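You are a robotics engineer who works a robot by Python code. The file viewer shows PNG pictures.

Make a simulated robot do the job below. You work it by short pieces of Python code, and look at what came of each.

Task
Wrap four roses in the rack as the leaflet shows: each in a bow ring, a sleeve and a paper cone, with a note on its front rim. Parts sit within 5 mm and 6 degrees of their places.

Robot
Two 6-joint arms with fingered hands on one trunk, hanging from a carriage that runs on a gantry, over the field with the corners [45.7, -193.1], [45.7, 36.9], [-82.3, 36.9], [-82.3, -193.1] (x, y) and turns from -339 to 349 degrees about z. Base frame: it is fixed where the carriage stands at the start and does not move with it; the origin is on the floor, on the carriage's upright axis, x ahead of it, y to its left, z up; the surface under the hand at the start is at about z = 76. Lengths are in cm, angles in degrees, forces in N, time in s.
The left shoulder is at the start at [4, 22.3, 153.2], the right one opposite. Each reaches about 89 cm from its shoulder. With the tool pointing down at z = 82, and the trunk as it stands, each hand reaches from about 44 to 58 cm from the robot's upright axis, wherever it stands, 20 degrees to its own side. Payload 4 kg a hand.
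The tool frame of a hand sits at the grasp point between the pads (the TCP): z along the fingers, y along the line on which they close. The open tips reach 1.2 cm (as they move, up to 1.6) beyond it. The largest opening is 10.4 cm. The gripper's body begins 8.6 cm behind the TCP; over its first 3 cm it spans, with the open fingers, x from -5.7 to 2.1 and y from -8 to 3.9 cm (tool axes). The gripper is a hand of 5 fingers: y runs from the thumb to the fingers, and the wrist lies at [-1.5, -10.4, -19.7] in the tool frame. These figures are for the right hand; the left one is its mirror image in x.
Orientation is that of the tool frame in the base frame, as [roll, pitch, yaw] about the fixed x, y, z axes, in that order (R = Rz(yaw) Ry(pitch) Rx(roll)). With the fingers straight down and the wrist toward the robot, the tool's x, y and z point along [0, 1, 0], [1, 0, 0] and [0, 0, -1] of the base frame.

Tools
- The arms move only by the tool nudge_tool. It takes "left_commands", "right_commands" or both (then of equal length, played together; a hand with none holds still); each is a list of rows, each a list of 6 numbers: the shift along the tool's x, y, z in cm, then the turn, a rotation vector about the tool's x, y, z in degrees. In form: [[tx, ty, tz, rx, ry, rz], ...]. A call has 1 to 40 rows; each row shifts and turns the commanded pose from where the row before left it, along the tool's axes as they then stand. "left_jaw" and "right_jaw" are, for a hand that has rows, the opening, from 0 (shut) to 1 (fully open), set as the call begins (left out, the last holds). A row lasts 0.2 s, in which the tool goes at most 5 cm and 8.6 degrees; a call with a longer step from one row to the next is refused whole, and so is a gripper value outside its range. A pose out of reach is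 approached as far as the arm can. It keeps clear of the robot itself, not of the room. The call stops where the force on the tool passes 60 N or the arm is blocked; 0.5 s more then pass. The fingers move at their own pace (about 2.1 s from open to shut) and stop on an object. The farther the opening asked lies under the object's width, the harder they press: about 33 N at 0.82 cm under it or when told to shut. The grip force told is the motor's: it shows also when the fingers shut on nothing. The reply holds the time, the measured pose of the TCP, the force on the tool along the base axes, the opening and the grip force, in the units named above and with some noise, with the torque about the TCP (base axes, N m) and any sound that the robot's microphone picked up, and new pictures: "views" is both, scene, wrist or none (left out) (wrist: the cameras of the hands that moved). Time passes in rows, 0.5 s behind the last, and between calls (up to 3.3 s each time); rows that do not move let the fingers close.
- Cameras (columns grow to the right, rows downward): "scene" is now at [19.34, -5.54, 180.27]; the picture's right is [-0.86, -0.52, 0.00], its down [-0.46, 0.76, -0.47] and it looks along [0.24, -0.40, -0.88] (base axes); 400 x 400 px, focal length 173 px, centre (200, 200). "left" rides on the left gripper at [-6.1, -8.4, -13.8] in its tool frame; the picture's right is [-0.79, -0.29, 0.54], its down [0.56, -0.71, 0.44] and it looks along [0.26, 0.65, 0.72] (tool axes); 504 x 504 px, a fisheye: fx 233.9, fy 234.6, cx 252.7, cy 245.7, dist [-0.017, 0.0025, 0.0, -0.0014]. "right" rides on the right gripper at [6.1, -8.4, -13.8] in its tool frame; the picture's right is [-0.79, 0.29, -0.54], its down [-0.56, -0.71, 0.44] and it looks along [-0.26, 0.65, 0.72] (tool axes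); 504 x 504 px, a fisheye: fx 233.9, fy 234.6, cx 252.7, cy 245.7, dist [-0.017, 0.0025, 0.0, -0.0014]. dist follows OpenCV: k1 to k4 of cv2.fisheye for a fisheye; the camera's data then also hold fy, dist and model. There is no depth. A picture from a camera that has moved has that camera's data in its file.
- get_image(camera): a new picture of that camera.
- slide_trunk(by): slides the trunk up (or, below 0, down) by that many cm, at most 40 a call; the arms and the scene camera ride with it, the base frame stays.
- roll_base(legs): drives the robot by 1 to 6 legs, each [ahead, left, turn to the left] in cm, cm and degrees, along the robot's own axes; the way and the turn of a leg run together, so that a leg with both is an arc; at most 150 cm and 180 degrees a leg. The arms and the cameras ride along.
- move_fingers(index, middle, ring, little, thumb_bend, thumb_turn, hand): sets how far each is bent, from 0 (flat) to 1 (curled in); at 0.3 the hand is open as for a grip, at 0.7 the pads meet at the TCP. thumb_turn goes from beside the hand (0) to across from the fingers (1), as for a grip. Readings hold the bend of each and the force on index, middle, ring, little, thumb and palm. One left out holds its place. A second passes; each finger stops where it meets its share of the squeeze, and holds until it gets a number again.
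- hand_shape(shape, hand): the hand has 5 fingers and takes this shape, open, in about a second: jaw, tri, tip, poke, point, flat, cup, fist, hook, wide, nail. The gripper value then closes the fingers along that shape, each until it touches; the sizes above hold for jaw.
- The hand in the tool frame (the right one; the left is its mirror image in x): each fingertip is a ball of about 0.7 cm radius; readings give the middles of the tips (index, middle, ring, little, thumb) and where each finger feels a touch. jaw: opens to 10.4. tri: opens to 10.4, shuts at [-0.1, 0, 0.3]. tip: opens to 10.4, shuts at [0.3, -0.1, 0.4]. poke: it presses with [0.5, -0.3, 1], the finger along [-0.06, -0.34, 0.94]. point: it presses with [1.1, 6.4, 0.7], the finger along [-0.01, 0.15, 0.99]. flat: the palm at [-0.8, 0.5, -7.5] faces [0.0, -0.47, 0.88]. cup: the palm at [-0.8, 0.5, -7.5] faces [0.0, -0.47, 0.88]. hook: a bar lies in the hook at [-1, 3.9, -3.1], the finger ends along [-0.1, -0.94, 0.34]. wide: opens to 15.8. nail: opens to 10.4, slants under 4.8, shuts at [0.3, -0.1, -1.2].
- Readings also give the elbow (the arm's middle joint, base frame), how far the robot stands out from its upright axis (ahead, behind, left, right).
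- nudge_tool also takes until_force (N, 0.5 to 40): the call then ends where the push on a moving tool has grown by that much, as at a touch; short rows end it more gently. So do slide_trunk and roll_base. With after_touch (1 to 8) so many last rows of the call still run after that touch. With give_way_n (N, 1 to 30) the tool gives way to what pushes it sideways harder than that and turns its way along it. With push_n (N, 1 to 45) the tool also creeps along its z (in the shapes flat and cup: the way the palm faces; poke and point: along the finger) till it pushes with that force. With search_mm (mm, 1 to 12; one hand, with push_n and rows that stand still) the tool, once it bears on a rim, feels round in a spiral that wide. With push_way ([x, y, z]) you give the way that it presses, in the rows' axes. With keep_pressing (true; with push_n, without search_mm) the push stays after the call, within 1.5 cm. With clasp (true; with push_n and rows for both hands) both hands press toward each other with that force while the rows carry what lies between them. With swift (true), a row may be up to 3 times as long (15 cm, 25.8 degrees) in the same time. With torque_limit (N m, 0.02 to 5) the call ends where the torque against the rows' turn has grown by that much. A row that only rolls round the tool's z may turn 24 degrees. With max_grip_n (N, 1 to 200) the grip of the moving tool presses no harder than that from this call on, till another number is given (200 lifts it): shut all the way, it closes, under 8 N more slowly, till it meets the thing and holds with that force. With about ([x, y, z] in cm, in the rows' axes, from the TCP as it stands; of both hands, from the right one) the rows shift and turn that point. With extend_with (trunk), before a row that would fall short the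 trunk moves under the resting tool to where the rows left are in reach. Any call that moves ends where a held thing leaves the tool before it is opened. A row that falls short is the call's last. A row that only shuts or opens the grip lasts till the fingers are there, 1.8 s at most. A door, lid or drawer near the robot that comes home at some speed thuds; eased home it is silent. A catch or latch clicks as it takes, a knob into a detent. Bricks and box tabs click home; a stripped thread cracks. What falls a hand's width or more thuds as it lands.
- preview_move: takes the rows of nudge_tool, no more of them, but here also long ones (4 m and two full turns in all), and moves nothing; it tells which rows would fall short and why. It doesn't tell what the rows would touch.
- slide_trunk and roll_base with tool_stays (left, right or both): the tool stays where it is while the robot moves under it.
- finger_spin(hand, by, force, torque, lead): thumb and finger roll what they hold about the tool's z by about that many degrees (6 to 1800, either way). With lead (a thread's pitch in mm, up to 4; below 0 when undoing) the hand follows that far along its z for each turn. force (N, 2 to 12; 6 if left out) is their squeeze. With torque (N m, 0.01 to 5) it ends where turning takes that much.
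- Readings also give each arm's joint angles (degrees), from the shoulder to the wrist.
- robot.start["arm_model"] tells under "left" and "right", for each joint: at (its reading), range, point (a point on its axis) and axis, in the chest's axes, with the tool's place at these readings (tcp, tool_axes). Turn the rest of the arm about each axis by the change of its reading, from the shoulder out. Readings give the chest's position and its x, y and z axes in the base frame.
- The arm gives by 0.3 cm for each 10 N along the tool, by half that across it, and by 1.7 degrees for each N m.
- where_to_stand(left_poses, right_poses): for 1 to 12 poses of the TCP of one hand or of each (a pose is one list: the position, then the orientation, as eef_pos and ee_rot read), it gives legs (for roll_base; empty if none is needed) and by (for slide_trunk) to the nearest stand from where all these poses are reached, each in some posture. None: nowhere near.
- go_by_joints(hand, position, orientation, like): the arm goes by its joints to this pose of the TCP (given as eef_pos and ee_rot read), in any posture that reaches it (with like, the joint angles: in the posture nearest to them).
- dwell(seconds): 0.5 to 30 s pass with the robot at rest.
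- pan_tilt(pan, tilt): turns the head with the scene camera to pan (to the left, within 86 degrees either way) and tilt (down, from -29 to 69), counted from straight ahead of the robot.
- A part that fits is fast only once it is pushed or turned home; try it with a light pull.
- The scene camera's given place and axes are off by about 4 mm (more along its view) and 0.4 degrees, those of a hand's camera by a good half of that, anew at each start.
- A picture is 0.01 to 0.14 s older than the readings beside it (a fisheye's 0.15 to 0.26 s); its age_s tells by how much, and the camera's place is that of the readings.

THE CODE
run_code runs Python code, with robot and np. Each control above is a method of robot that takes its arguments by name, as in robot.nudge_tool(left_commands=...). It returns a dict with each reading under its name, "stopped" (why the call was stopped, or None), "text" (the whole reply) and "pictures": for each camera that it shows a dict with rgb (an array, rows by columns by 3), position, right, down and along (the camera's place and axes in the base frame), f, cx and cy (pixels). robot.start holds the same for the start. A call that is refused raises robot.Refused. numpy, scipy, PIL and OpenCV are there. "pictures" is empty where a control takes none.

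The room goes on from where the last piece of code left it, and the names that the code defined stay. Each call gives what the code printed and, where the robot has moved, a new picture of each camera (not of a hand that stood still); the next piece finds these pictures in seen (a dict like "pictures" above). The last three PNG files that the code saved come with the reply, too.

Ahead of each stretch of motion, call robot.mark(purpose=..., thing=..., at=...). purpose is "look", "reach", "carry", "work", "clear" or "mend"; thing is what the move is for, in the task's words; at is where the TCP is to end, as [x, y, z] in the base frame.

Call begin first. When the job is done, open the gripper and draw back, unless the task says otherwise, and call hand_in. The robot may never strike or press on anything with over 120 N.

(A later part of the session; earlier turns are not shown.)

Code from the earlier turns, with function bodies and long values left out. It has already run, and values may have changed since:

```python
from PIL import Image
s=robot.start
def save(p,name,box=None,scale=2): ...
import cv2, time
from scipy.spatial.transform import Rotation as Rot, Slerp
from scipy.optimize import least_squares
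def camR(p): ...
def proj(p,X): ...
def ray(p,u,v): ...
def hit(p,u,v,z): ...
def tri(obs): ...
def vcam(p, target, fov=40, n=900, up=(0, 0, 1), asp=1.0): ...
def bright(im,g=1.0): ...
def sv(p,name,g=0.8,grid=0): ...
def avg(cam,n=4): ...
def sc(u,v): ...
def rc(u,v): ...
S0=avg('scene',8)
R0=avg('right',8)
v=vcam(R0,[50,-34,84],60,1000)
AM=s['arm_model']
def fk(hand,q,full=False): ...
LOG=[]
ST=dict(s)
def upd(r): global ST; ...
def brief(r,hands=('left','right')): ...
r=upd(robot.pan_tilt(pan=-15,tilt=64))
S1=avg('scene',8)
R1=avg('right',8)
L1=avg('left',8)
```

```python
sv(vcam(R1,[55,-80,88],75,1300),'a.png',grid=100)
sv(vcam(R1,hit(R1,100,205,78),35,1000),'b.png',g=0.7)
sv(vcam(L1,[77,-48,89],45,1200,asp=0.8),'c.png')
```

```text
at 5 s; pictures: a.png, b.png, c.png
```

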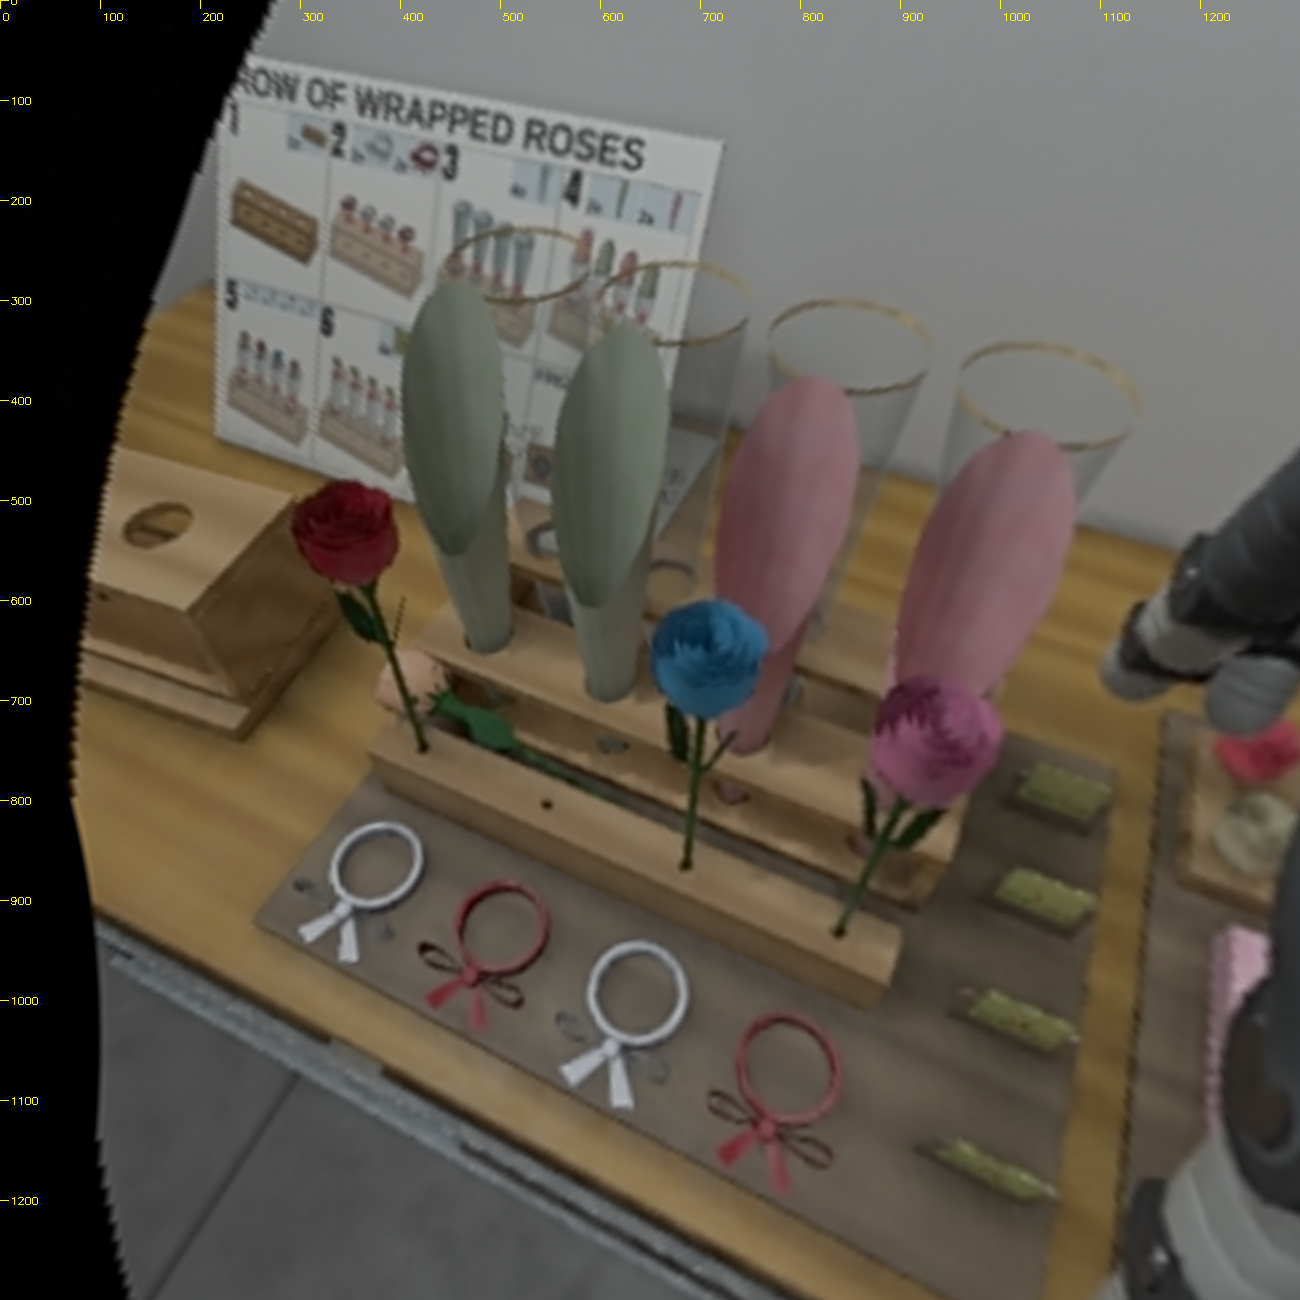

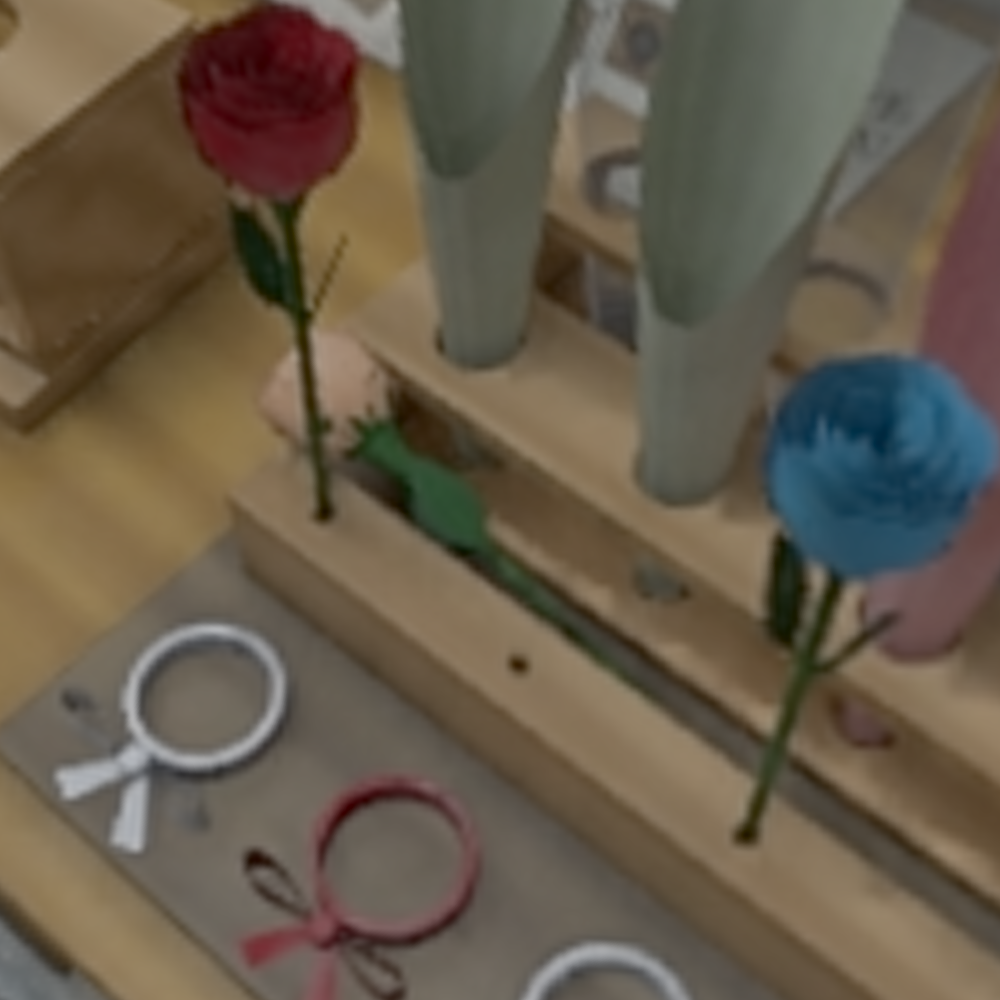

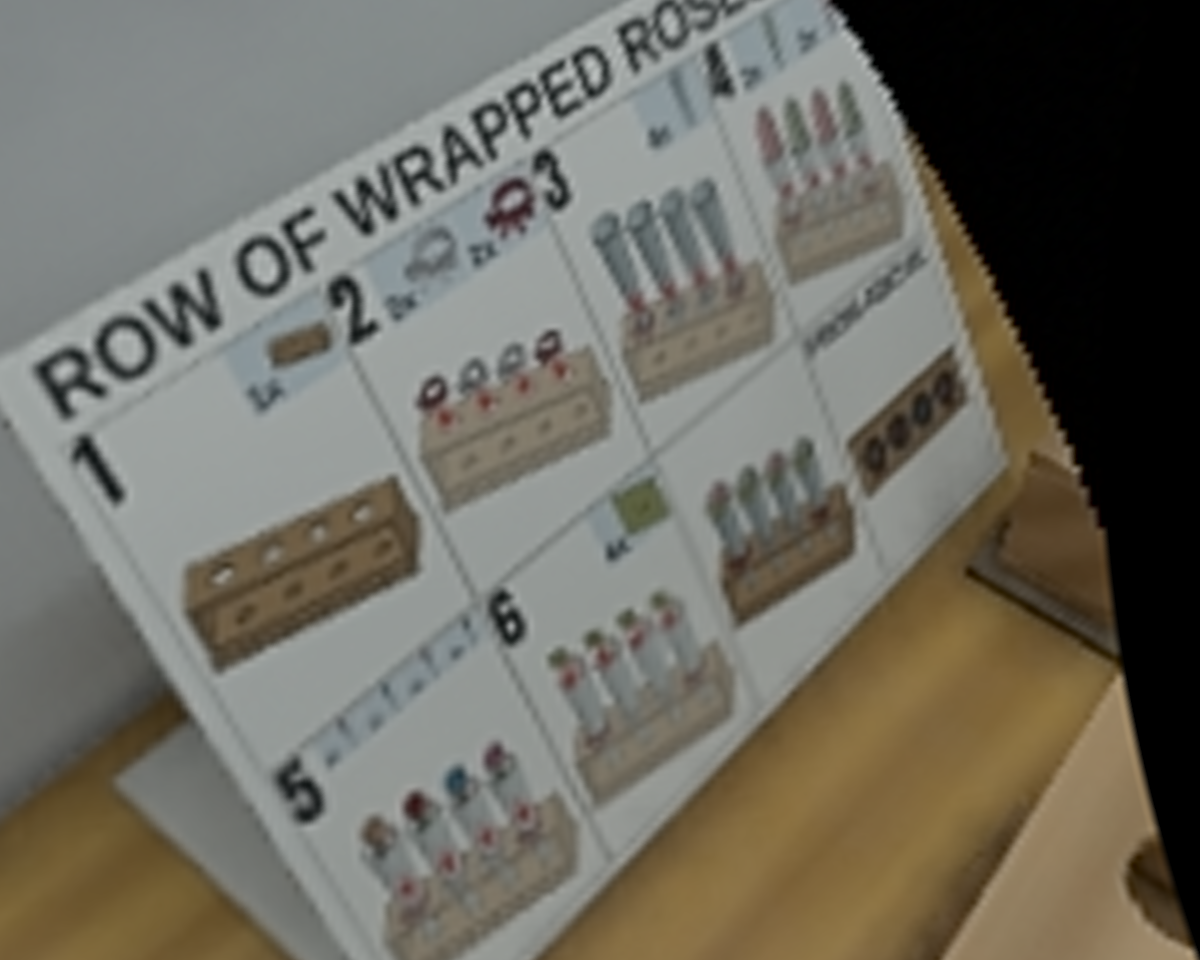

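```python
VR=vcam(R1,[55,-80,88],75,1300); VS=vcam(S1,[52,-68,85],70,1200,asp=0.7)
pts={'red':((345,530),(632,412)),'blue':((710,655),(784,357)),'mag':((937,738),(858,328)),'peach':((410,682),(597,445)),
'hole2':((547,804),(689,441)),'w1':((377,865),(642,518)),'r1':((502,928),(704,498)),'w2':((638,993),(768,472)),'r2':((790,1068),(828,448)),
'matFL':((255,918),(620,577)),'c1top':((455,278),(587,292)),'c2top':((630,322),(678,266)),'c3top':((815,377),(755,238)),'c4top':((1030,432),(832,212)),
'c1lip':((452,553),(598,390)),'c2lip':((590,605),(668,365)),'h4':((158,525),(433,482)),'leafTR':((724,141),(525,99)),'leafBL':((215,437),(272,424)),
's2':((675,303),(652,238)),'s3':((852,345),(727,210)),'s4':((1050,395),(802,185)),'blockFR':((887,982),(845,392)),'c3hole':((745,742),(733,358)),'c1hole':((490,640),(603,402)),'c2hole':((610,690),(668,381))}
for n,(a,b) in pts.items(): print(n,*tri([(VR,*a),(VS,*b)]))
sv(vcam(S1,[55,-85,88],35,1100),'a.png',grid=100)
sv(vcam(R1,hit(R1,212,292,78),40,1000),'b.png',g=0.7,grid=100)
sv(vcam(R1,hit(R1,120,290,77),30,1000),'c.png',g=0.7,grid=100)
```

```text
red [ 47.03 -69.46  99.6 ] [0.01 0.01]
blue [ 46.87 -86.05  99.91] [0.14 0.14]
mag [ 46.95 -94.5   99.78] [0.05 0.05]
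peach [ 49.68 -66.7   83.95] [0.1 0.1]
hole2 [ 46.71 -77.36  82.08] [0.17 0.17]
w1 [ 40.82 -69.01  78.21] [0.17 0.17]
r1 [ 40.69 -77.2   77.32] [0.36 0.36]
w2 [ 40.61 -85.75  77.9 ] [0.28 0.28]
r2 [ 40.75 -94.28  77.19] [0.23 0.23]
matFL [ 35.48 -63.97  76.91] [0.26 0.26]
c1top [ 58.17 -69.05 105.32] [0.1 0.1]
c2top [ 57.26 -78.17 105.9 ] [0.12 0.12]
c3top [ 57.24 -86.28 105.73] [0.36 0.36]
c4top [ 57.05 -94.44 105.86] [0.46 0.46]
c1lip [ 53.64 -68.44  91.54] [0.38 0.38]
c2lip [ 53.62 -76.88  91.3 ] [0.37 0.37]
h4 [ 51.22 -47.78  87.9 ] [0.09 0.09]
leafTR [ 83.93 -71.81 102.63] [0.05 0.05]
leafBL [ 69.39 -30.    76.61] [0.05 0.05]
s2 [ 62.3  -77.77 103.92] [0.14 0.14]
s3 [ 62.47 -86.15 103.88] [0.09 0.09]
s4 [ 62.29 -94.55 103.9 ] [0.05 0.05]
blockFR [ 45.04 -97.09  82.96] [0.07 0.07]
c3hole [ 53.97 -86.18  83.94] [0.19 0.19]
c1hole [ 54.4  -69.33  83.99] [0.11 0.11]
c2hole [ 54.13 -77.67  83.82] [0.16 0.16]
at 5 s; pictures: a.png, b.png, c.png
```

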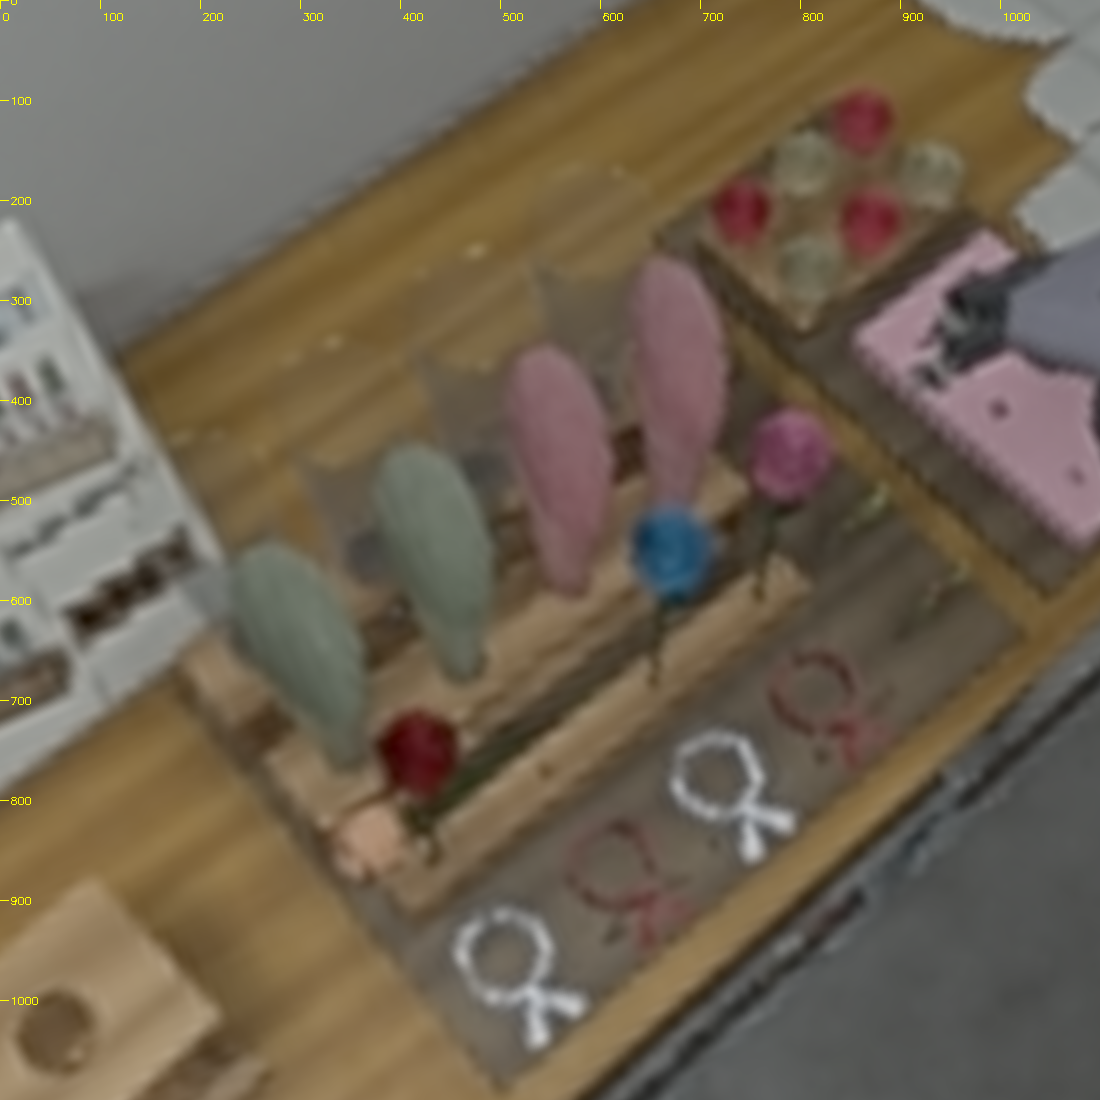

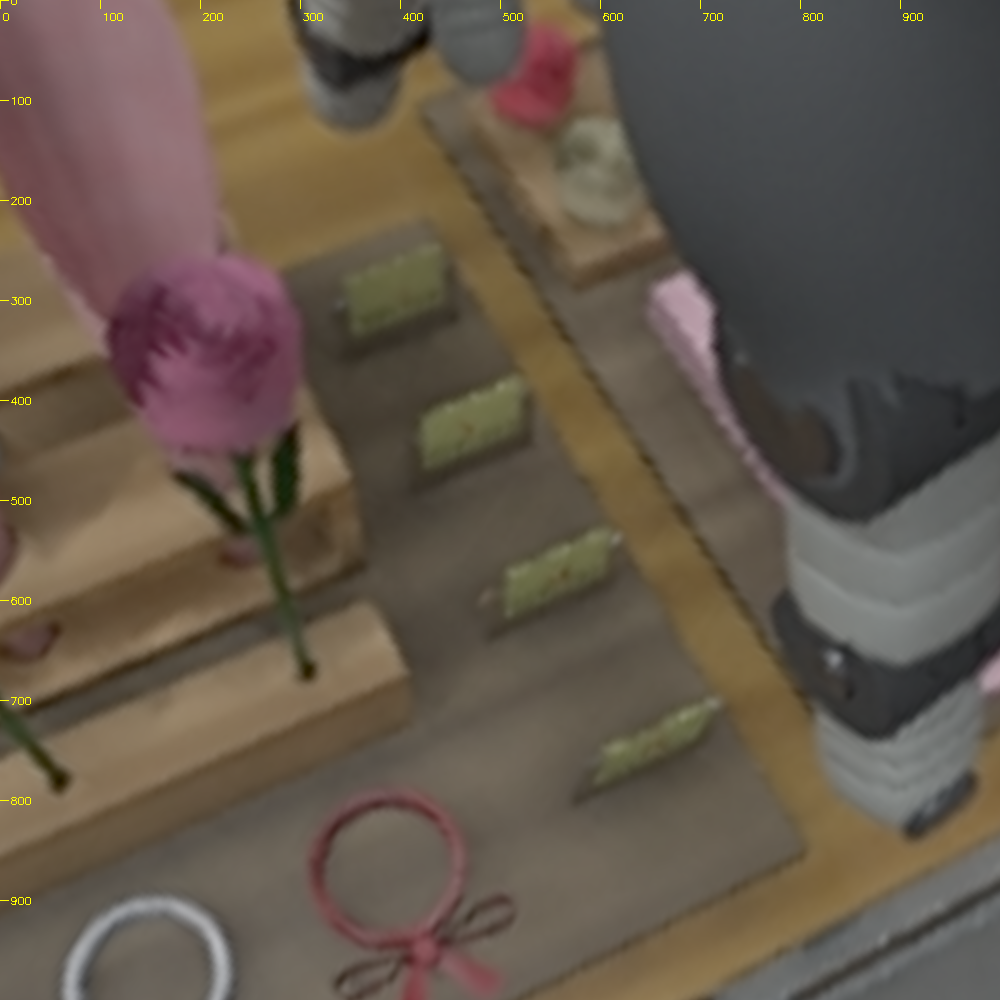

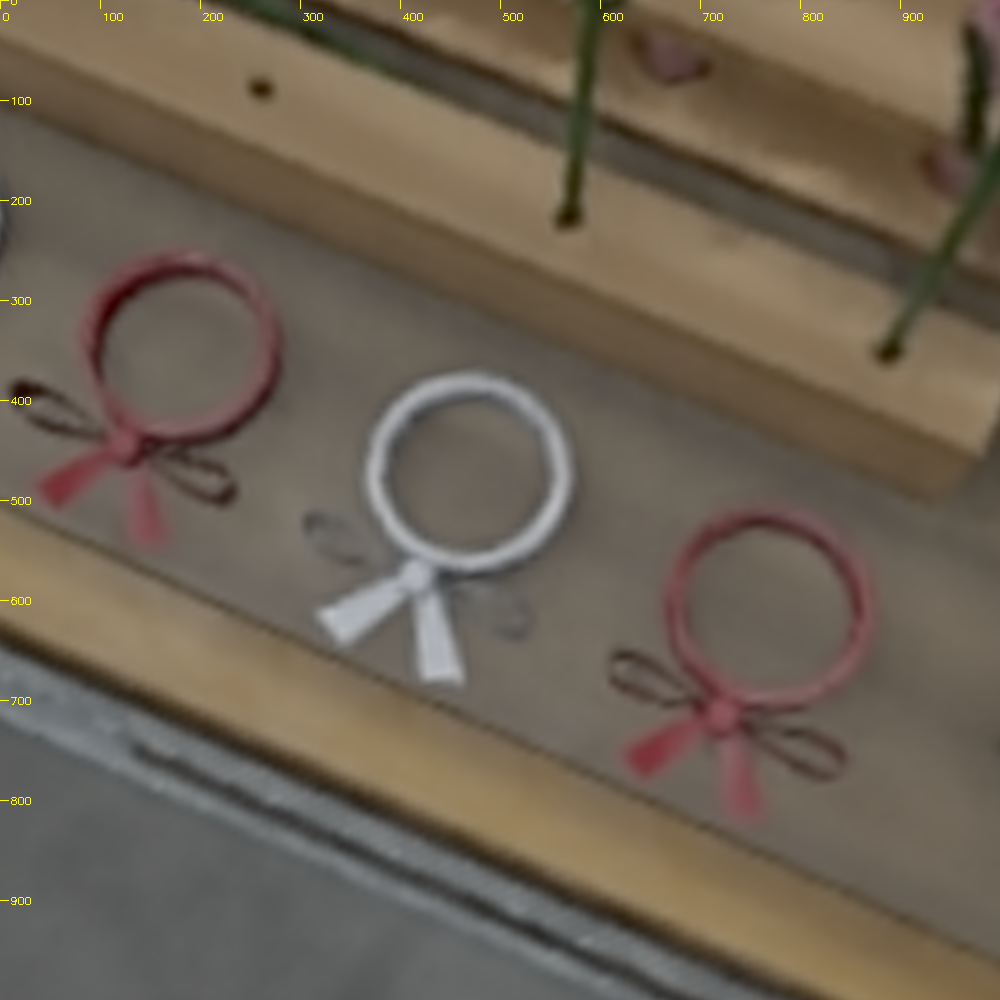

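```python
def eul(e): return Rot.from_euler('xyz',e,degrees=True).as_matrix()
def toeul(R): return Rot.from_matrix(R).as_euler('xyz',degrees=True)
def Rax(ax,a):
    ax={'x':[1,0,0],'y':[0,1,0],'z':[0,0,1]}.get(ax,ax) if isinstance(ax,str) else ax
    ax=np.array(ax,float);return Rot.from_rotvec(ax/np.linalg.norm(ax)*np.radians(a)).as_matrix()
RD=eul([180,0,90])
def pose(h,r=None):
    r=r or ST; return np.array(r[h+'_eef_pos'],float),eul(r[h+'_ee_rot'])
def chest(r=None):
    r=r or ST; return np.array(r['chest position'],float),np.array(r['chest axes'],float).T
def ik(h,P,R,q0=None,ch=None):
    c,C=ch if ch is not None else chest()
    Pl=C.T@(np.asarray(P,float)-c);Rl=C.T@R
    q0=np.array(ST[h+'_joint angles'] if q0 is None else q0,float);idx=[0,1,3,4,5,6]
    rg=np.array(AM[h]['range'])[idx]
    def f(x):
        q=np.zeros(7);q[idx]=x;T,Rt=fk(h,q)
        return np.r_[T-Pl,30*Rot.from_matrix(Rl.T@Rt).as_rotvec()]
    o=least_squares(f,np.clip(q0[idx],rg[:,0]+.01,rg[:,1]-.01),bounds=(rg[:,0],rg[:,1]),max_nfev=60)
    q=np.zeros(7);q[idx]=o.x
    return q,np.linalg.norm(o.fun)
def armpts(h,q,ch=None):
    c,C=ch if ch is not None else chest(); return fk(h,q,True)[2]@C.T+c
def path(P0,R0,wps,v=3.5,w=6.5,blend=3.0,ease=True,n=None):
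    # waypoints (P,R[,blend]); corners are rounded; eased at both ends
    K=[(np.array(P0,float),R0,0)]+[(np.array(x[0],float),x[1],x[2] if len(x)>2 else blend) for x in wps]
    L=[max(np.linalg.norm(b[0]-a[0])/v,np.degrees(Rot.from_matrix(a[1].T@b[1]).magnitude())/w,1e-3) for a,b in zip(K,K[1:])]
    S=np.r_[0,np.cumsum(L)]
    def lin(s):
        i=min(max(np.searchsorted(S,s,side='right')-1,0),len(L)-1);t=(s-S[i])/L[i]
        a,b=K[i],K[i+1]
        return a[0]+t*(b[0]-a[0]),a[1]@Rot.from_rotvec(t*Rot.from_matrix(a[1].T@b[1]).as_rotvec()).as_matrix()
    def mix(a,b,t): return a[0]+t*(b[0]-a[0]),a[1]@Rot.from_rotvec(t*Rot.from_matrix(a[1].T@b[1]).as_rotvec()).as_matrix()
    def at(s):
        for i in range(1,len(K)-1):
            d=min(K[i][2]/v,L[i-1]/2,L[i]/2)
            if d>0 and abs(s-S[i])<d:
                t=(s-S[i]+d)/(2*d);a=lin(S[i]-d);b=lin(S[i]+d);m=K[i][:2]
                return mix(mix(a,m,t),mix(m,b,t),t)
        return lin(s)
    N=n or max(int(np.ceil(S[-1]+(1.6 if ease else 0))),1)
    wt=np.ones(N)
    if ease and N>=3: 
        wt=np.minimum(1,np.minimum((np.arange(N)+1)/2.5,(N-np.arange(N))/3.0))
    while n is None and S[-1]/wt.sum()>1.2:
        N+=1;wt=np.minimum(1,np.minimum((np.arange(N)+1)/2.5,(N-np.arange(N))/3.0))
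    ss=np.cumsum(wt)/wt.sum()*S[-1]
    return [at(x) for x in ss]
def rows(P0,R0,ps):
    out=[];P,R=np.array(P0,float),R0
    for p,r in ps:
        out.append([float(x) for x in np.r_[R.T@(p-P),np.degrees(Rot.from_matrix(R.T@r).as_rotvec())]]);P,R=p,r
    return out
def check(h,ps,ch=None,q0=None,show=True):
    q=np.array(ST[h+'_joint angles'] if q0 is None else q0,float);Q=[];E=[]
    for p,r in ps:
        q,e=ik(h,p,r,q,ch);Q.append(q);E.append(e)
    Q=np.array(Q)
    if show: print(h,len(ps),'rows; err',round(max(E),2),'qmin',Q.min(0).round(),'qmax',Q.max(0).round(),'maxstep',np.abs(np.diff(Q,axis=0)).max().round(1) if len(Q)>1 else 0,'end',Q[-1].round())
    return Q,np.array(E)
def plan(h,wps,**k):
    P,R=pose(h);ps=path(P,R,wps,**k);return ps,rows(P,R,ps)
def prev(h,wps,**k):
    ps,rw=plan(h,wps,**k);check(h,ps)
    r=robot.preview_move(**{h+'_commands':rw});print('  preview:',r['text'][:500]);return ps
def go(h,wps,jaw=None,pk={},hold=0,quiet=False,**k):
    ps,rw=plan(h,wps,**pk);rw=rw+[[0]*6]*hold
    a={h+'_commands':rw}
    if jaw is not None:a[h+'_jaw']=jaw
    r=upd(robot.nudge_tool(**a,**k));LOG.append(r['text'])
    if not quiet:
        brief(r,(h,));P,R=pose(h)
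        print('  off',P-ps[-1][0],np.degrees(Rot.from_matrix(R@ps[-1][1].T).as_rotvec()))
    return r
CAMT={}
for h,p in (('left',L1),('right',R1)):
    P,R=pose(h);CAMT[h]=(R.T@(p['position']-P),R.T@camR(p));print(h,CAMT[h])
def simcam(h,P,R):
    p={k:v for k,v in (L1 if h=='left' else R1).items()}
    M=R@CAMT[h][1];p['position']=np.asarray(P)+R@CAMT[h][0];p['right'],p['down'],p['along']=M.T;return p
leaf=np.array([[83.9,-29.8,102.7],[83.9,-71.8,102.7],[69.4,-71.8,76.6],[69.4,-29.8,76.6],[73,-56,83],[73,-66,83]])
holes=np.array([[49.04,-20.7,88],[49.75,-29.7,88],[50.5,-38.7,88],[51.2,-47.7,88]])
for P,R in [([64,-42,97],Rax('z',10)@Rax('y',-15)@RD),([63,-44,96],Rax('z',0)@Rax('y',-20)@RD),([64,-43,94],Rax('z',5)@Rax('y',-20)@RD)]:
    c=simcam('left',P,R);print(c['position'],np.linalg.norm(c['position']-leaf[4]),proj(c,leaf).round().tolist())
    for dz in (0,-10,-15):
        cc,C=chest();q,e=ik('left',P,R,ch=(cc+[0,0,dz],C));print(dz,q,e.round(2),armpts('left',q,(cc+[0,0,dz],C))[[3,5]].tolist())
```

```text
left (array([ -6.13,  -8.36, -13.77]), array([[-0.79,  0.56,  0.26],
       [-0.29, -0.71,  0.65],
       [ 0.54,  0.44,  0.72]]))
right (array([  6.01,  -8.32, -13.78]), array([[-0.79, -0.56, -0.26],
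       [ 0.29, -0.71,  0.65],
       [-0.54,  0.43,  0.72]]))
[ 53.6  -50.06 108.14] 32.301000419196825 [[169.0, 197.0], [408.0, 47.0], [498.0, 238.0], [269.0, 352.0], [407.0, 244.0], [462.0, 210.0]]
0 [ 22.27 -14.87   0.    44.71 -58.19 -24.45  54.1 ] 0.0 [[19.38326782762381, -41.22742685586806, 123.47750374288225], [48.779555170373484, -43.16612098432425, 113.35397140439393]]
-10 [ 19.35 -20.5    0.    70.2  -39.15 -41.63  25.53] 0.0 [[17.525034899660618, -44.45201463743476, 113.70090120132977], [48.7802782056141, -43.164408308673934, 113.35526341429886]]
-15 [ 20.29 -22.83   0.    78.4  -36.58 -49.4   18.8 ] 0.0 [[17.832547808017985, -45.75288919952519, 109.41323914712638], [48.78035331215455, -43.16391554058382, 113.35546759580656]]
[ 50.43 -50.13 106.08] 32.80692941447061 [[150.0, 223.0], [361.0, 65.0], [471.0, 228.0], [255.0, 372.0], [378.0, 247.0], [429.0, 207.0]]
0 [ 18.71 -14.02   0.    45.31 -60.54 -12.45  51.07] 0.0 [[17.55402791920716, -40.73806794649583, 122.45788723942782], [46.44084882969935, -42.50519434950239, 110.96782474074337]]
-10 [ 14.94 -20.96   0.    74.19 -28.47 -33.51   9.85] 0.0 [[15.19896887170867, -44.71685950069323, 112.84139187508404], [46.44190856355953, -42.502616954318924, 110.9694565186016]]
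-15 [ 15.72 -23.     0.    82.83 -25.34 -42.19   3.68] 0.3 [[15.491224145968852, -45.85432067283409, 108.44010028826766], [46.58683895741439, -42.18714812058803, 110.88718185877859]]
[ 52.02 -50.21 104.08] 30.302155312048562 [[152.0, 204.0], [378.0, 44.0], [492.0, 225.0], [255.0, 364.0], [392.0, 237.0], [448.0, 198.0]]
0 [ 23.26  -9.65   0.    32.79 -97.59 -12.16  94.94] 0.0 [[20.146783223159016, -38.16085458066068, 123.13597267682132], [47.37182508383976, -42.95492440875441, 108.96499760478166]]
-10 [ 16.94 -19.09   0.    65.45 -40.57 -29.14  26.63] 0.0 [[16.35603773426402, -43.65946166531661, 112.88295000471041], [47.37423212284969, -42.95272432242755, 108.96898527530995]]
-15 [ 16.83 -21.8    0.    75.69 -34.78 -37.72  16.63] 0.0 [[16.138758167768376, -45.18682753931701, 108.40468009645956], [47.37437579695454, -42.95200471753583, 108.9693022279653]]
at 5 s; pictures: none, as the robot has not moved
```

```python
def stand(x,y,hd,z): return (np.array([x,y,z],float),Rax('z',hd))
def margin(h,q):
    rg=np.array(AM[h]['range']);m=np.minimum(q-rg[:,0],rg[:,1]-q);m[2]=99
    m[3]=min(m[3],q[3]-15)
    return m.min()
def evalstand(h,poses,ch,q0,show=False):
    q=np.array(q0,float);ms=[];Q=[]
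    for P,R in poses:
        q,e=ik(h,P,R,q,ch);ms.append(margin(h,q)-10*e);Q.append(q)
        if show: print(np.round(P,1),q.round(),round(e,2),'elbow',armpts(h,q,ch)[3].round())
    return min(ms),np.array(Q)
Rring=Ry=Rax('y',-30)@Rax('z',90)@RD
ringposes=[([40.7,-94.2,77],Rring),([40.7,-69,77],Rring),([38,-60,93],Rring),([51.2,-47.7,89],Rax('z',4.6)@Rring),([49,-20.7,89],Rax('z',4.6)@Rring),([49,-20.7,94],Rax('z',4.6)@Rring)]
res=[]
t=time.time()
for x in (0,8):
  for y in (-30,-36,-42,-48):
    for hd in (0,12,24,36):
      for z in (128,136,144):
        m,Q=evalstand('right',ringposes,stand(x,y,hd,z),[-20,60,0,80,60,-60,30]);res.append((m,x,y,hd,z))
res.sort(reverse=True);print(time.time()-t);print(np.array(res[:15]))
evalstand('right',ringposes,stand(*res[0][1:]),[-20,60,0,80,60,-60,30],True);
```

```text
49.620036125183105
[[-11.44   0.   -48.    36.   144.  ]
 [-21.76   8.   -42.    24.   144.  ]
 [-22.15   8.   -48.    36.   144.  ]
 [-28.01   0.   -48.    24.   136.  ]
 [-30.17   8.   -42.    24.   136.  ]
 [-30.33   8.   -42.    36.   144.  ]
 [-33.12   0.   -36.    24.   136.  ]
 [-34.02   0.   -48.    36.   136.  ]
 [-37.98   0.   -42.    24.   144.  ]
 [-40.31   0.   -42.    36.   136.  ]
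 [-40.62   0.   -48.    24.   128.  ]
 [-42.73   0.   -42.    36.   144.  ]
 [-50.26   8.   -48.    24.   136.  ]
 [-51.44   8.   -48.    36.   136.  ]
 [-54.69   8.   -36.    24.   144.  ]]
[ 40.7 -94.2  77. ] [-20.  35.   0.   5. -28.  73. -14.] 0.19 elbow [ 23. -84. 117.]
[ 40.7 -69.   77. ] [-38.  25.   0.  72. -45.  24.  10.] 0.0 elbow [ 11. -85. 117.]
[ 38 -60  93] [ -53.   48.    0.  110. -109.    5.   99.] 1.54 elbow [ 18. -94. 128.]
[ 51.2 -47.7  89. ] [ -15.   28.    0.   91. -121.   36.   93.] 0.0 elbow [ 22. -80. 114.]
[ 49.  -20.7  89. ] [   9.   -7.    0.   74. -162.   42.  101.] 0.0 elbow [ 21. -55. 111.]
[ 49.  -20.7  94. ] [   9.   -7.    0.   84. -164.   52.  104.] 0.33 elbow [ 20. -55. 111.]
at 5 s; pictures: none, as the robot has not moved
```

```python
Rl=Rax('z',8)@Rax('y',-12)@RD
ps=prev('left',[([63,-30,106],Rax('z',4)@Rax('y',-6)@RD,8),([66.5,-43,95],Rl)])
c=simcam('left',*ps[-1]);print(c['position'],proj(c,leaf).round().tolist())
```

```text
left 13 rows; err 0.0 qmin [ 22. -13.   0.  24. -69. -77.   0.] qmax [ 33.  23.   0.  91.  23. -19.  69.] maxstep 17.7 end [ 33. -13.   0.  24. -69. -19.  69.]
  preview: every row is in reach
left fingertips at the last pose, as now bent (base frame): [[72.4, -43.3, 95.9], [72.2, -41.2, 95.8], [71.8, -39.1, 96.2], [70.7, -36.8, 97.9], [60.9, -43.8, 93.5]]
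[ 56.42 -50.61 106.73] [[141.0, 201.0], [399.0, 31.0], [497.0, 236.0], [255.0, 361.0], [400.0, 245.0], [460.0, 207.0]]
at 5 s; pictures: scene
```

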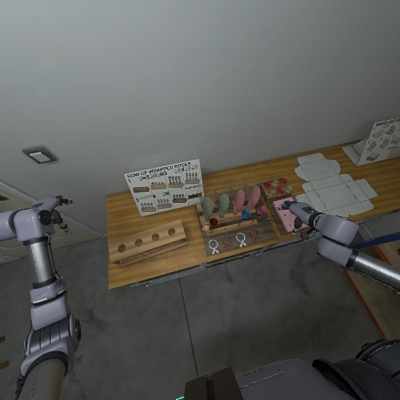

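```python
def go2(wl,wr,lj=None,rj=None,dry=False,pk={},**k):
    n=max(len(plan('left',wl,**pk)[0]),len(plan('right',wr,**pk)[0]))
    pl,rl=plan('left',wl,n=n,**pk);pr,rr=plan('right',wr,n=n,**pk)
    if dry:
        check('left',pl);check('right',pr);print(robot.preview_move(left_commands=rl,right_commands=rr)['text'][:700]);return
    a={}
    if lj is not None:a['left_jaw']=lj
    if rj is not None:a['right_jaw']=rj
    r=upd(robot.nudge_tool(left_commands=rl,right_commands=rr,**a,**k));brief(r);return r
wl=[([66,-43,108],Rl)]
wr=[([34,-96,108],Rax('y',-18)@Rax('z',55)@RD,4),([35,-94.2,99],Rring)]
go2(wl,wr,dry=True)
for P in ([40.7,-94.2,77],[40.7,-94.2,82]):
    print(ik('right',P,Rring,[-20,60,0,80,60,-60,30],(chest()[0]+[0,0,-13],chest()[1])))
```

```text
left 17 rows; err 0.0 qmin [ 23. -20.   0.  66. -35. -78.   1.] qmax [ 25.  23.   0.  91.  23. -45.  23.] maxstep 4.4 end [ 25. -20.   0.  66. -35. -45.  23.]
right 17 rows; err 0.23 qmin [-53.  45.   0.  78. -76. -34.  39.] qmax [-21.  78.   0. 122.  15.  53.  74.] maxstep 12.2 end [-21.  45.   0.  78. -76.  53.  39.]
left hand would fall short: row 13, 14, 15, 16, 17 (row 13: the arm would meet the robot's body; short by 1.1 cm and 0.0 degrees; another posture of the arm reaches the last pose; with extend_with the robot looks for a place from which the rows are in reach)
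left fingertips at the last pose, as now bent (base frame): [[71.8, -43.3, 108.9], [71.7, -41.2, 108.8], [71.3, -39.1, 109.2], [70.2, -36.9, 110.9], [60.3, -43.8, 106.6]]
right fingertips at the last pose, as now bent (base frame): [[34.2, -88.4, 98.2], [36.1, -88.3, 99.1], [37.7, -88.3, 100.5], [38.9, -88.7, 103.3], [35.1, -100.1, 98.8]]
(array([  -2.78,   31.21,    0.  ,   73.84,   81.31,  -60.65, -128.83]), np.float64(1.0979753555284154e-13))
(array([  -8.08,   36.51,    0.  ,   86.77,   82.05,  -59.88, -118.78]), np.float64(1.3379210178756762e-11))
at 5 s; pictures: scene
```

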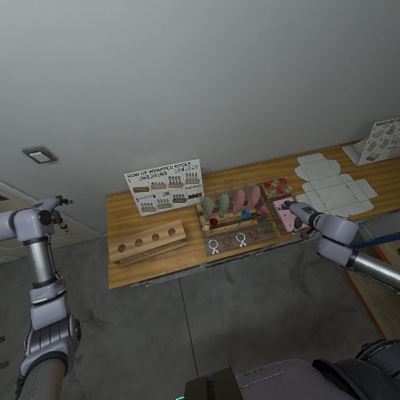

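```python
def trial(h,P0,R0,q0,wps,ch,**k):
    ps=path(P0,R0,wps,**k);Q,E=check(h,ps,ch,q0);print('   min|q5|',np.abs(Q[:,5]).min().round());return Q
c,C=chest();P,R=pose('right');q0=ST['right_joint angles']
d=np.array([0,-8,0.])
for lean in (30,25,20):
  Rr=Rax('y',-lean)@Rax('z',90)@RD
  for via in ([([36,-100,108],Rax('y',0)@Rax('z',70)@RD,4)],[([35,-100,110],Rax('y',5)@Rax('z',80)@RD,4)]):
    Q=trial('right',P+d,R,q0,via+[([36,-94.2,99],Rr)],(c+d,C))
  Q=trial('right',[36,-94.2,86],Rr,Q[-1],[([40.7,-94.2,77],Rr)],(c+d+[0,0,-13],C))
```

```text
right 18 rows; err 0.0 qmin [ -43.   34.    0.  111.   18.  -65. -102.] qmax [-16.  72.   0. 122.  82. -29.  53.] maxstep 14.5 end [ -22.   34.    0.  111.   70.  -56. -102.]
   min|q5| 29.0
right 20 rows; err 2.08 qmin [ -51.   34.    0.  111.   14.  -78. -102.] qmax [-10. 107.   0. 122. 114.  -6.  60.] maxstep 50.7 end [ -22.   34.    0.  111.   70.  -56. -102.]
   min|q5| 6.0
right 5 rows; err 0.0 qmin [ -20.   22.    0.   85.   68.  -59. -120.] qmax [  -6.   32.    0.  108.   69.  -57. -104.] maxstep 8.2 end [  -6.   22.    0.   85.   68.  -59. -120.]
   min|q5| 57.0
right 18 rows; err 0.0 qmin [-43.  33.   0. 110.  18. -66. -98.] qmax [-16.  72.   0. 122.  82. -29.  53.] maxstep 14.0 end [-19.  33.   0. 110.  68. -62. -98.]
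   min|q5| 29.0
right 19 rows; err 2.21 qmin [-52.  33.   0. 110.  14. -78. -98.] qmax [-10. 107.   0. 122. 115.  -6.  60.] maxstep 50.9 end [-19.  33.   0. 110.  68. -62. -98.]
   min|q5| 6.0
right 5 rows; err 0.0 qmin [ -17.   22.    0.   83.   65.  -64. -115.] qmax [  -4.   31.    0.  107.   67.  -63. -100.] maxstep 8.3 end [  -4.   22.    0.   83.   65.  -64. -115.]
   min|q5| 63.0
right 17 rows; err 0.0 qmin [-43.  32.   0. 109.  18. -68. -94.] qmax [-15.  72.   0. 122.  82. -29.  53.] maxstep 14.3 end [-16.  32.   0. 109.  67. -68. -94.]
   min|q5| 29.0
right 19 rows; err 2.75 qmin [-52.  32.   0. 109.  14. -79. -94.] qmax [-10. 107.   0. 122. 115.  -5.  60.] maxstep 50.1 end [-16.  32.   0. 109.  67. -68. -94.]
   min|q5| 5.0
right 5 rows; err 0.0 qmin [ -14.   21.    0.   82.   63.  -70. -111.] qmax [ -1.  30.   0. 106.  66. -69. -96.] maxstep 8.4 end [  -1.   21.    0.   82.   63.  -69. -111.]
   min|q5| 69.0
at 5 s; pictures: none, as the robot has not moved
```

```python
robot.mark(purpose='reach',thing='red bow ring',at=[36,-94.2,86])
r=upd(robot.roll_base(legs=[[0,-8,0]]));brief(r)
R2=avg('right',6);L2=avg('left',4);S2=avg('scene',4)
r=upd(robot.hand_shape(shape='tip',hand='right'));print(r['right_fingertips'],r['right_bend'],r['right_width'])
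wl=[([66,-44,108],Rl)]
wr=[([36,-100,108],Rax('z',70)@RD,4),([36,-94.2,99],Rring)]
go2(wl,wr,dry=True)
```

```text
t 6.3 stopped None base [0.21, -62.29, 0.1] chest [0.14, -62.62, 153.07]
  left [59.26, -19.93, 116.68] [180.0, 0.1, 90.2] F [-0.8, 0.5, 0.0] T [0.04, -0.01, 0.04] w 10.37 g 0.1 ff [0.0, 0.1, 0.1, 0.0, 0.0, 0.0] q [24.2, 24.6, 0.0, 90.7, 24.5, -77.9, 0.3]
  right [36.88, -106.18, 110.51] [179.9, 0.0, 90.2] F [-0.1, 0.6, 0.4] T [-0.02, 0.0, -0.01] w 10.35 g 0.0 ff [0.1, 0.1, 0.0, 0.0, 0.0, 0.1] q [-42.2, 69.7, 0.0, 121.9, 17.0, -36.9, 55.6]
[[1.13, 5.64, 0.26], [-1.02, -0.25, -4.24], [-2.62, -0.74, -5.17], [-4.2, -0.96, -5.62], [0.04, -5.88, 0.14]] [0.32, 0.9, 0.93, 0.92, 0.3, 0.98] 9.91
left 18 rows; err 0.0 qmin [ 23. -13.   0.  72. -24. -77.   1.] qmax [ 24.  24.   0.  91.  23. -48.  16.] maxstep 3.2 end [ 24. -13.   0.  72. -24. -48.  16.]
right 18 rows; err 0.0 qmin [ -45.   34.    0.  111.   16.  -65. -102.] qmax [-16.  74.   0. 121.  82. -27.  57.] maxstep 15.3 end [ -22.   34.    0.  111.   70.  -55. -102.]
every row is in reach
left fingertips at the last pose, as now bent (base frame): [[71.8, -44.2, 108.9], [71.6, -42.1, 108.9], [71.2, -40.0, 109.3], [70.1, -37.7, 111.0], [60.3, -44.7, 106.6]]
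right fingertips at the last pose, as now bent (base frame): [[35.2, -88.3, 98.2], [34.7, -94.3, 103.2], [35.6, -94.7, 104.8], [36.8, -95.0, 105.9], [36.1, -99.9, 98.8]]
at 7 s; pictures: scene, right, left
```

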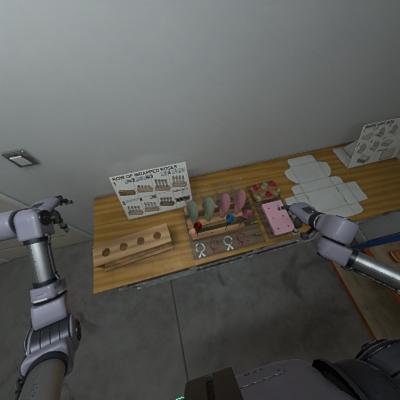

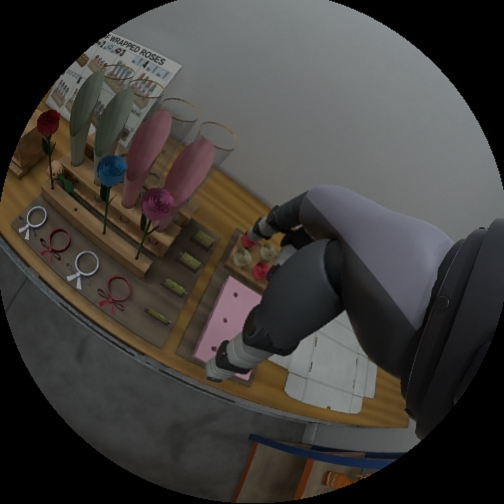

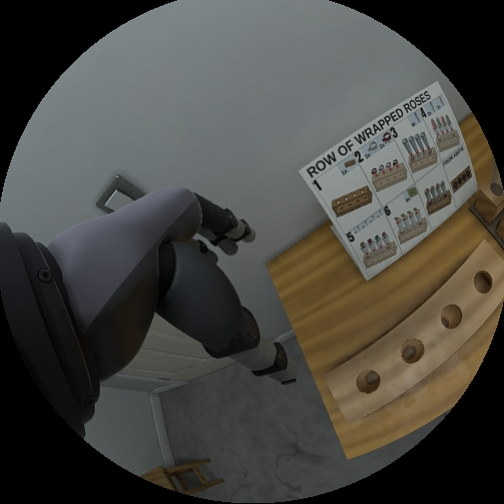

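```python
R3=avg('right',6)
robot.mark(purpose='look',thing='leaflet (left hand), red bow ring (right hand)',at=[66,-44,95])
r=go2(wl,wr,lj=0.3,rj=0.7)
R4=avg('right',6);L4=avg('left',6)
r=upd(robot.slide_trunk(by=-13));brief(r)
R5=avg('right',8);L5=avg('left',12);S5=avg('scene',6)
print(r['right_fingertips'],r['left_fingertips'])
def planeview(p,O,U,V,w,h,res=25):
    uu,vv=np.meshgrid(np.arange(int(w*res))/res,np.arange(int(h*res))/res)
    X=np.array(O,float)+uu[...,None]*np.array(U,float)+vv[...,None]*np.array(V,float)
    m=proj(p,X).astype(np.float32)
    return np.clip(cv2.remap(np.asarray(p['rgb'],np.float32),m[...,0],m[...,1],cv2.INTER_CUBIC),0,255)
Vd=np.array([69.4-83.9,0,76.6-102.7]);Vd/=np.linalg.norm(Vd)
sv(planeview(L5,np.array([83.9,-29,102.7])-Vd,[0,-1,0],Vd,44,32,32),'a.png',g=0.7)
save(R5,'b.png',None,2)
```

```text
t 11.3 stopped None base [0.21, -62.34, 0.1] chest [0.19, -62.66, 153.19]
  left [65.89, -44.0, 108.07] [168.0, -0.1, 97.9] F [0.4, 0.2, -0.5] T [0.03, -0.03, -0.03] w 3.23 g 0.0 ff [0.1, 0.0, 0.0, 0.1, 0.1, 0.0] q [23.8, -12.8, 0.0, 71.6, -23.8, -48.0, 15.9]
  right [35.74, -94.07, 98.95] [180.0, 29.8, 179.9] F [0.5, 0.0, -0.2] T [-0.02, 0.01, -0.02] w 7.32 g 0.1 ff [0.1, 0.1, 0.0, 0.0, 0.1, 0.0] q [-21.9, 34.0, 0.0, 110.8, 69.2, -55.8, -101.7]
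t 13.5 stopped None base [0.21, -62.34, 0.1] chest [0.02, -62.71, 140.23]
  left [65.96, -44.05, 95.24] [168.0, -0.1, 97.9] F [0.5, 0.5, 0.5] T [-0.01, -0.01, 0.0] w 3.23 g 0.0 ff [0.0, 0.1, 0.0, 0.0, 0.1, 0.1] q [23.9, -12.8, 0.0, 71.6, -23.8, -48.0, 15.9]
  right [36.0, -94.16, 85.9] [179.9, 29.6, 179.7] F [-0.3, -1.2, 0.0] T [0.01, -0.01, 0.0] w 7.32 g 0.1 ff [0.0, 0.0, 0.0, 0.0, 0.0, 0.0] q [-21.7, 33.9, 0.0, 110.5, 69.2, -55.9, -101.8]
[[0.89, 4.21, 0.38], [-0.99, -0.32, -4.72], [-2.61, -0.73, -5.5], [-4.24, -0.96, -6.21], [-0.03, -4.44, 0.3]] [[-0.81, 2.18, 0.43], [1.08, 2.27, 0.25], [2.77, 2.32, 0.02], [4.73, 2.47, -1.21], [0.03, -2.3, 0.27]]
at 13 s; pictures: scene, right, left, a.png, b.png
```

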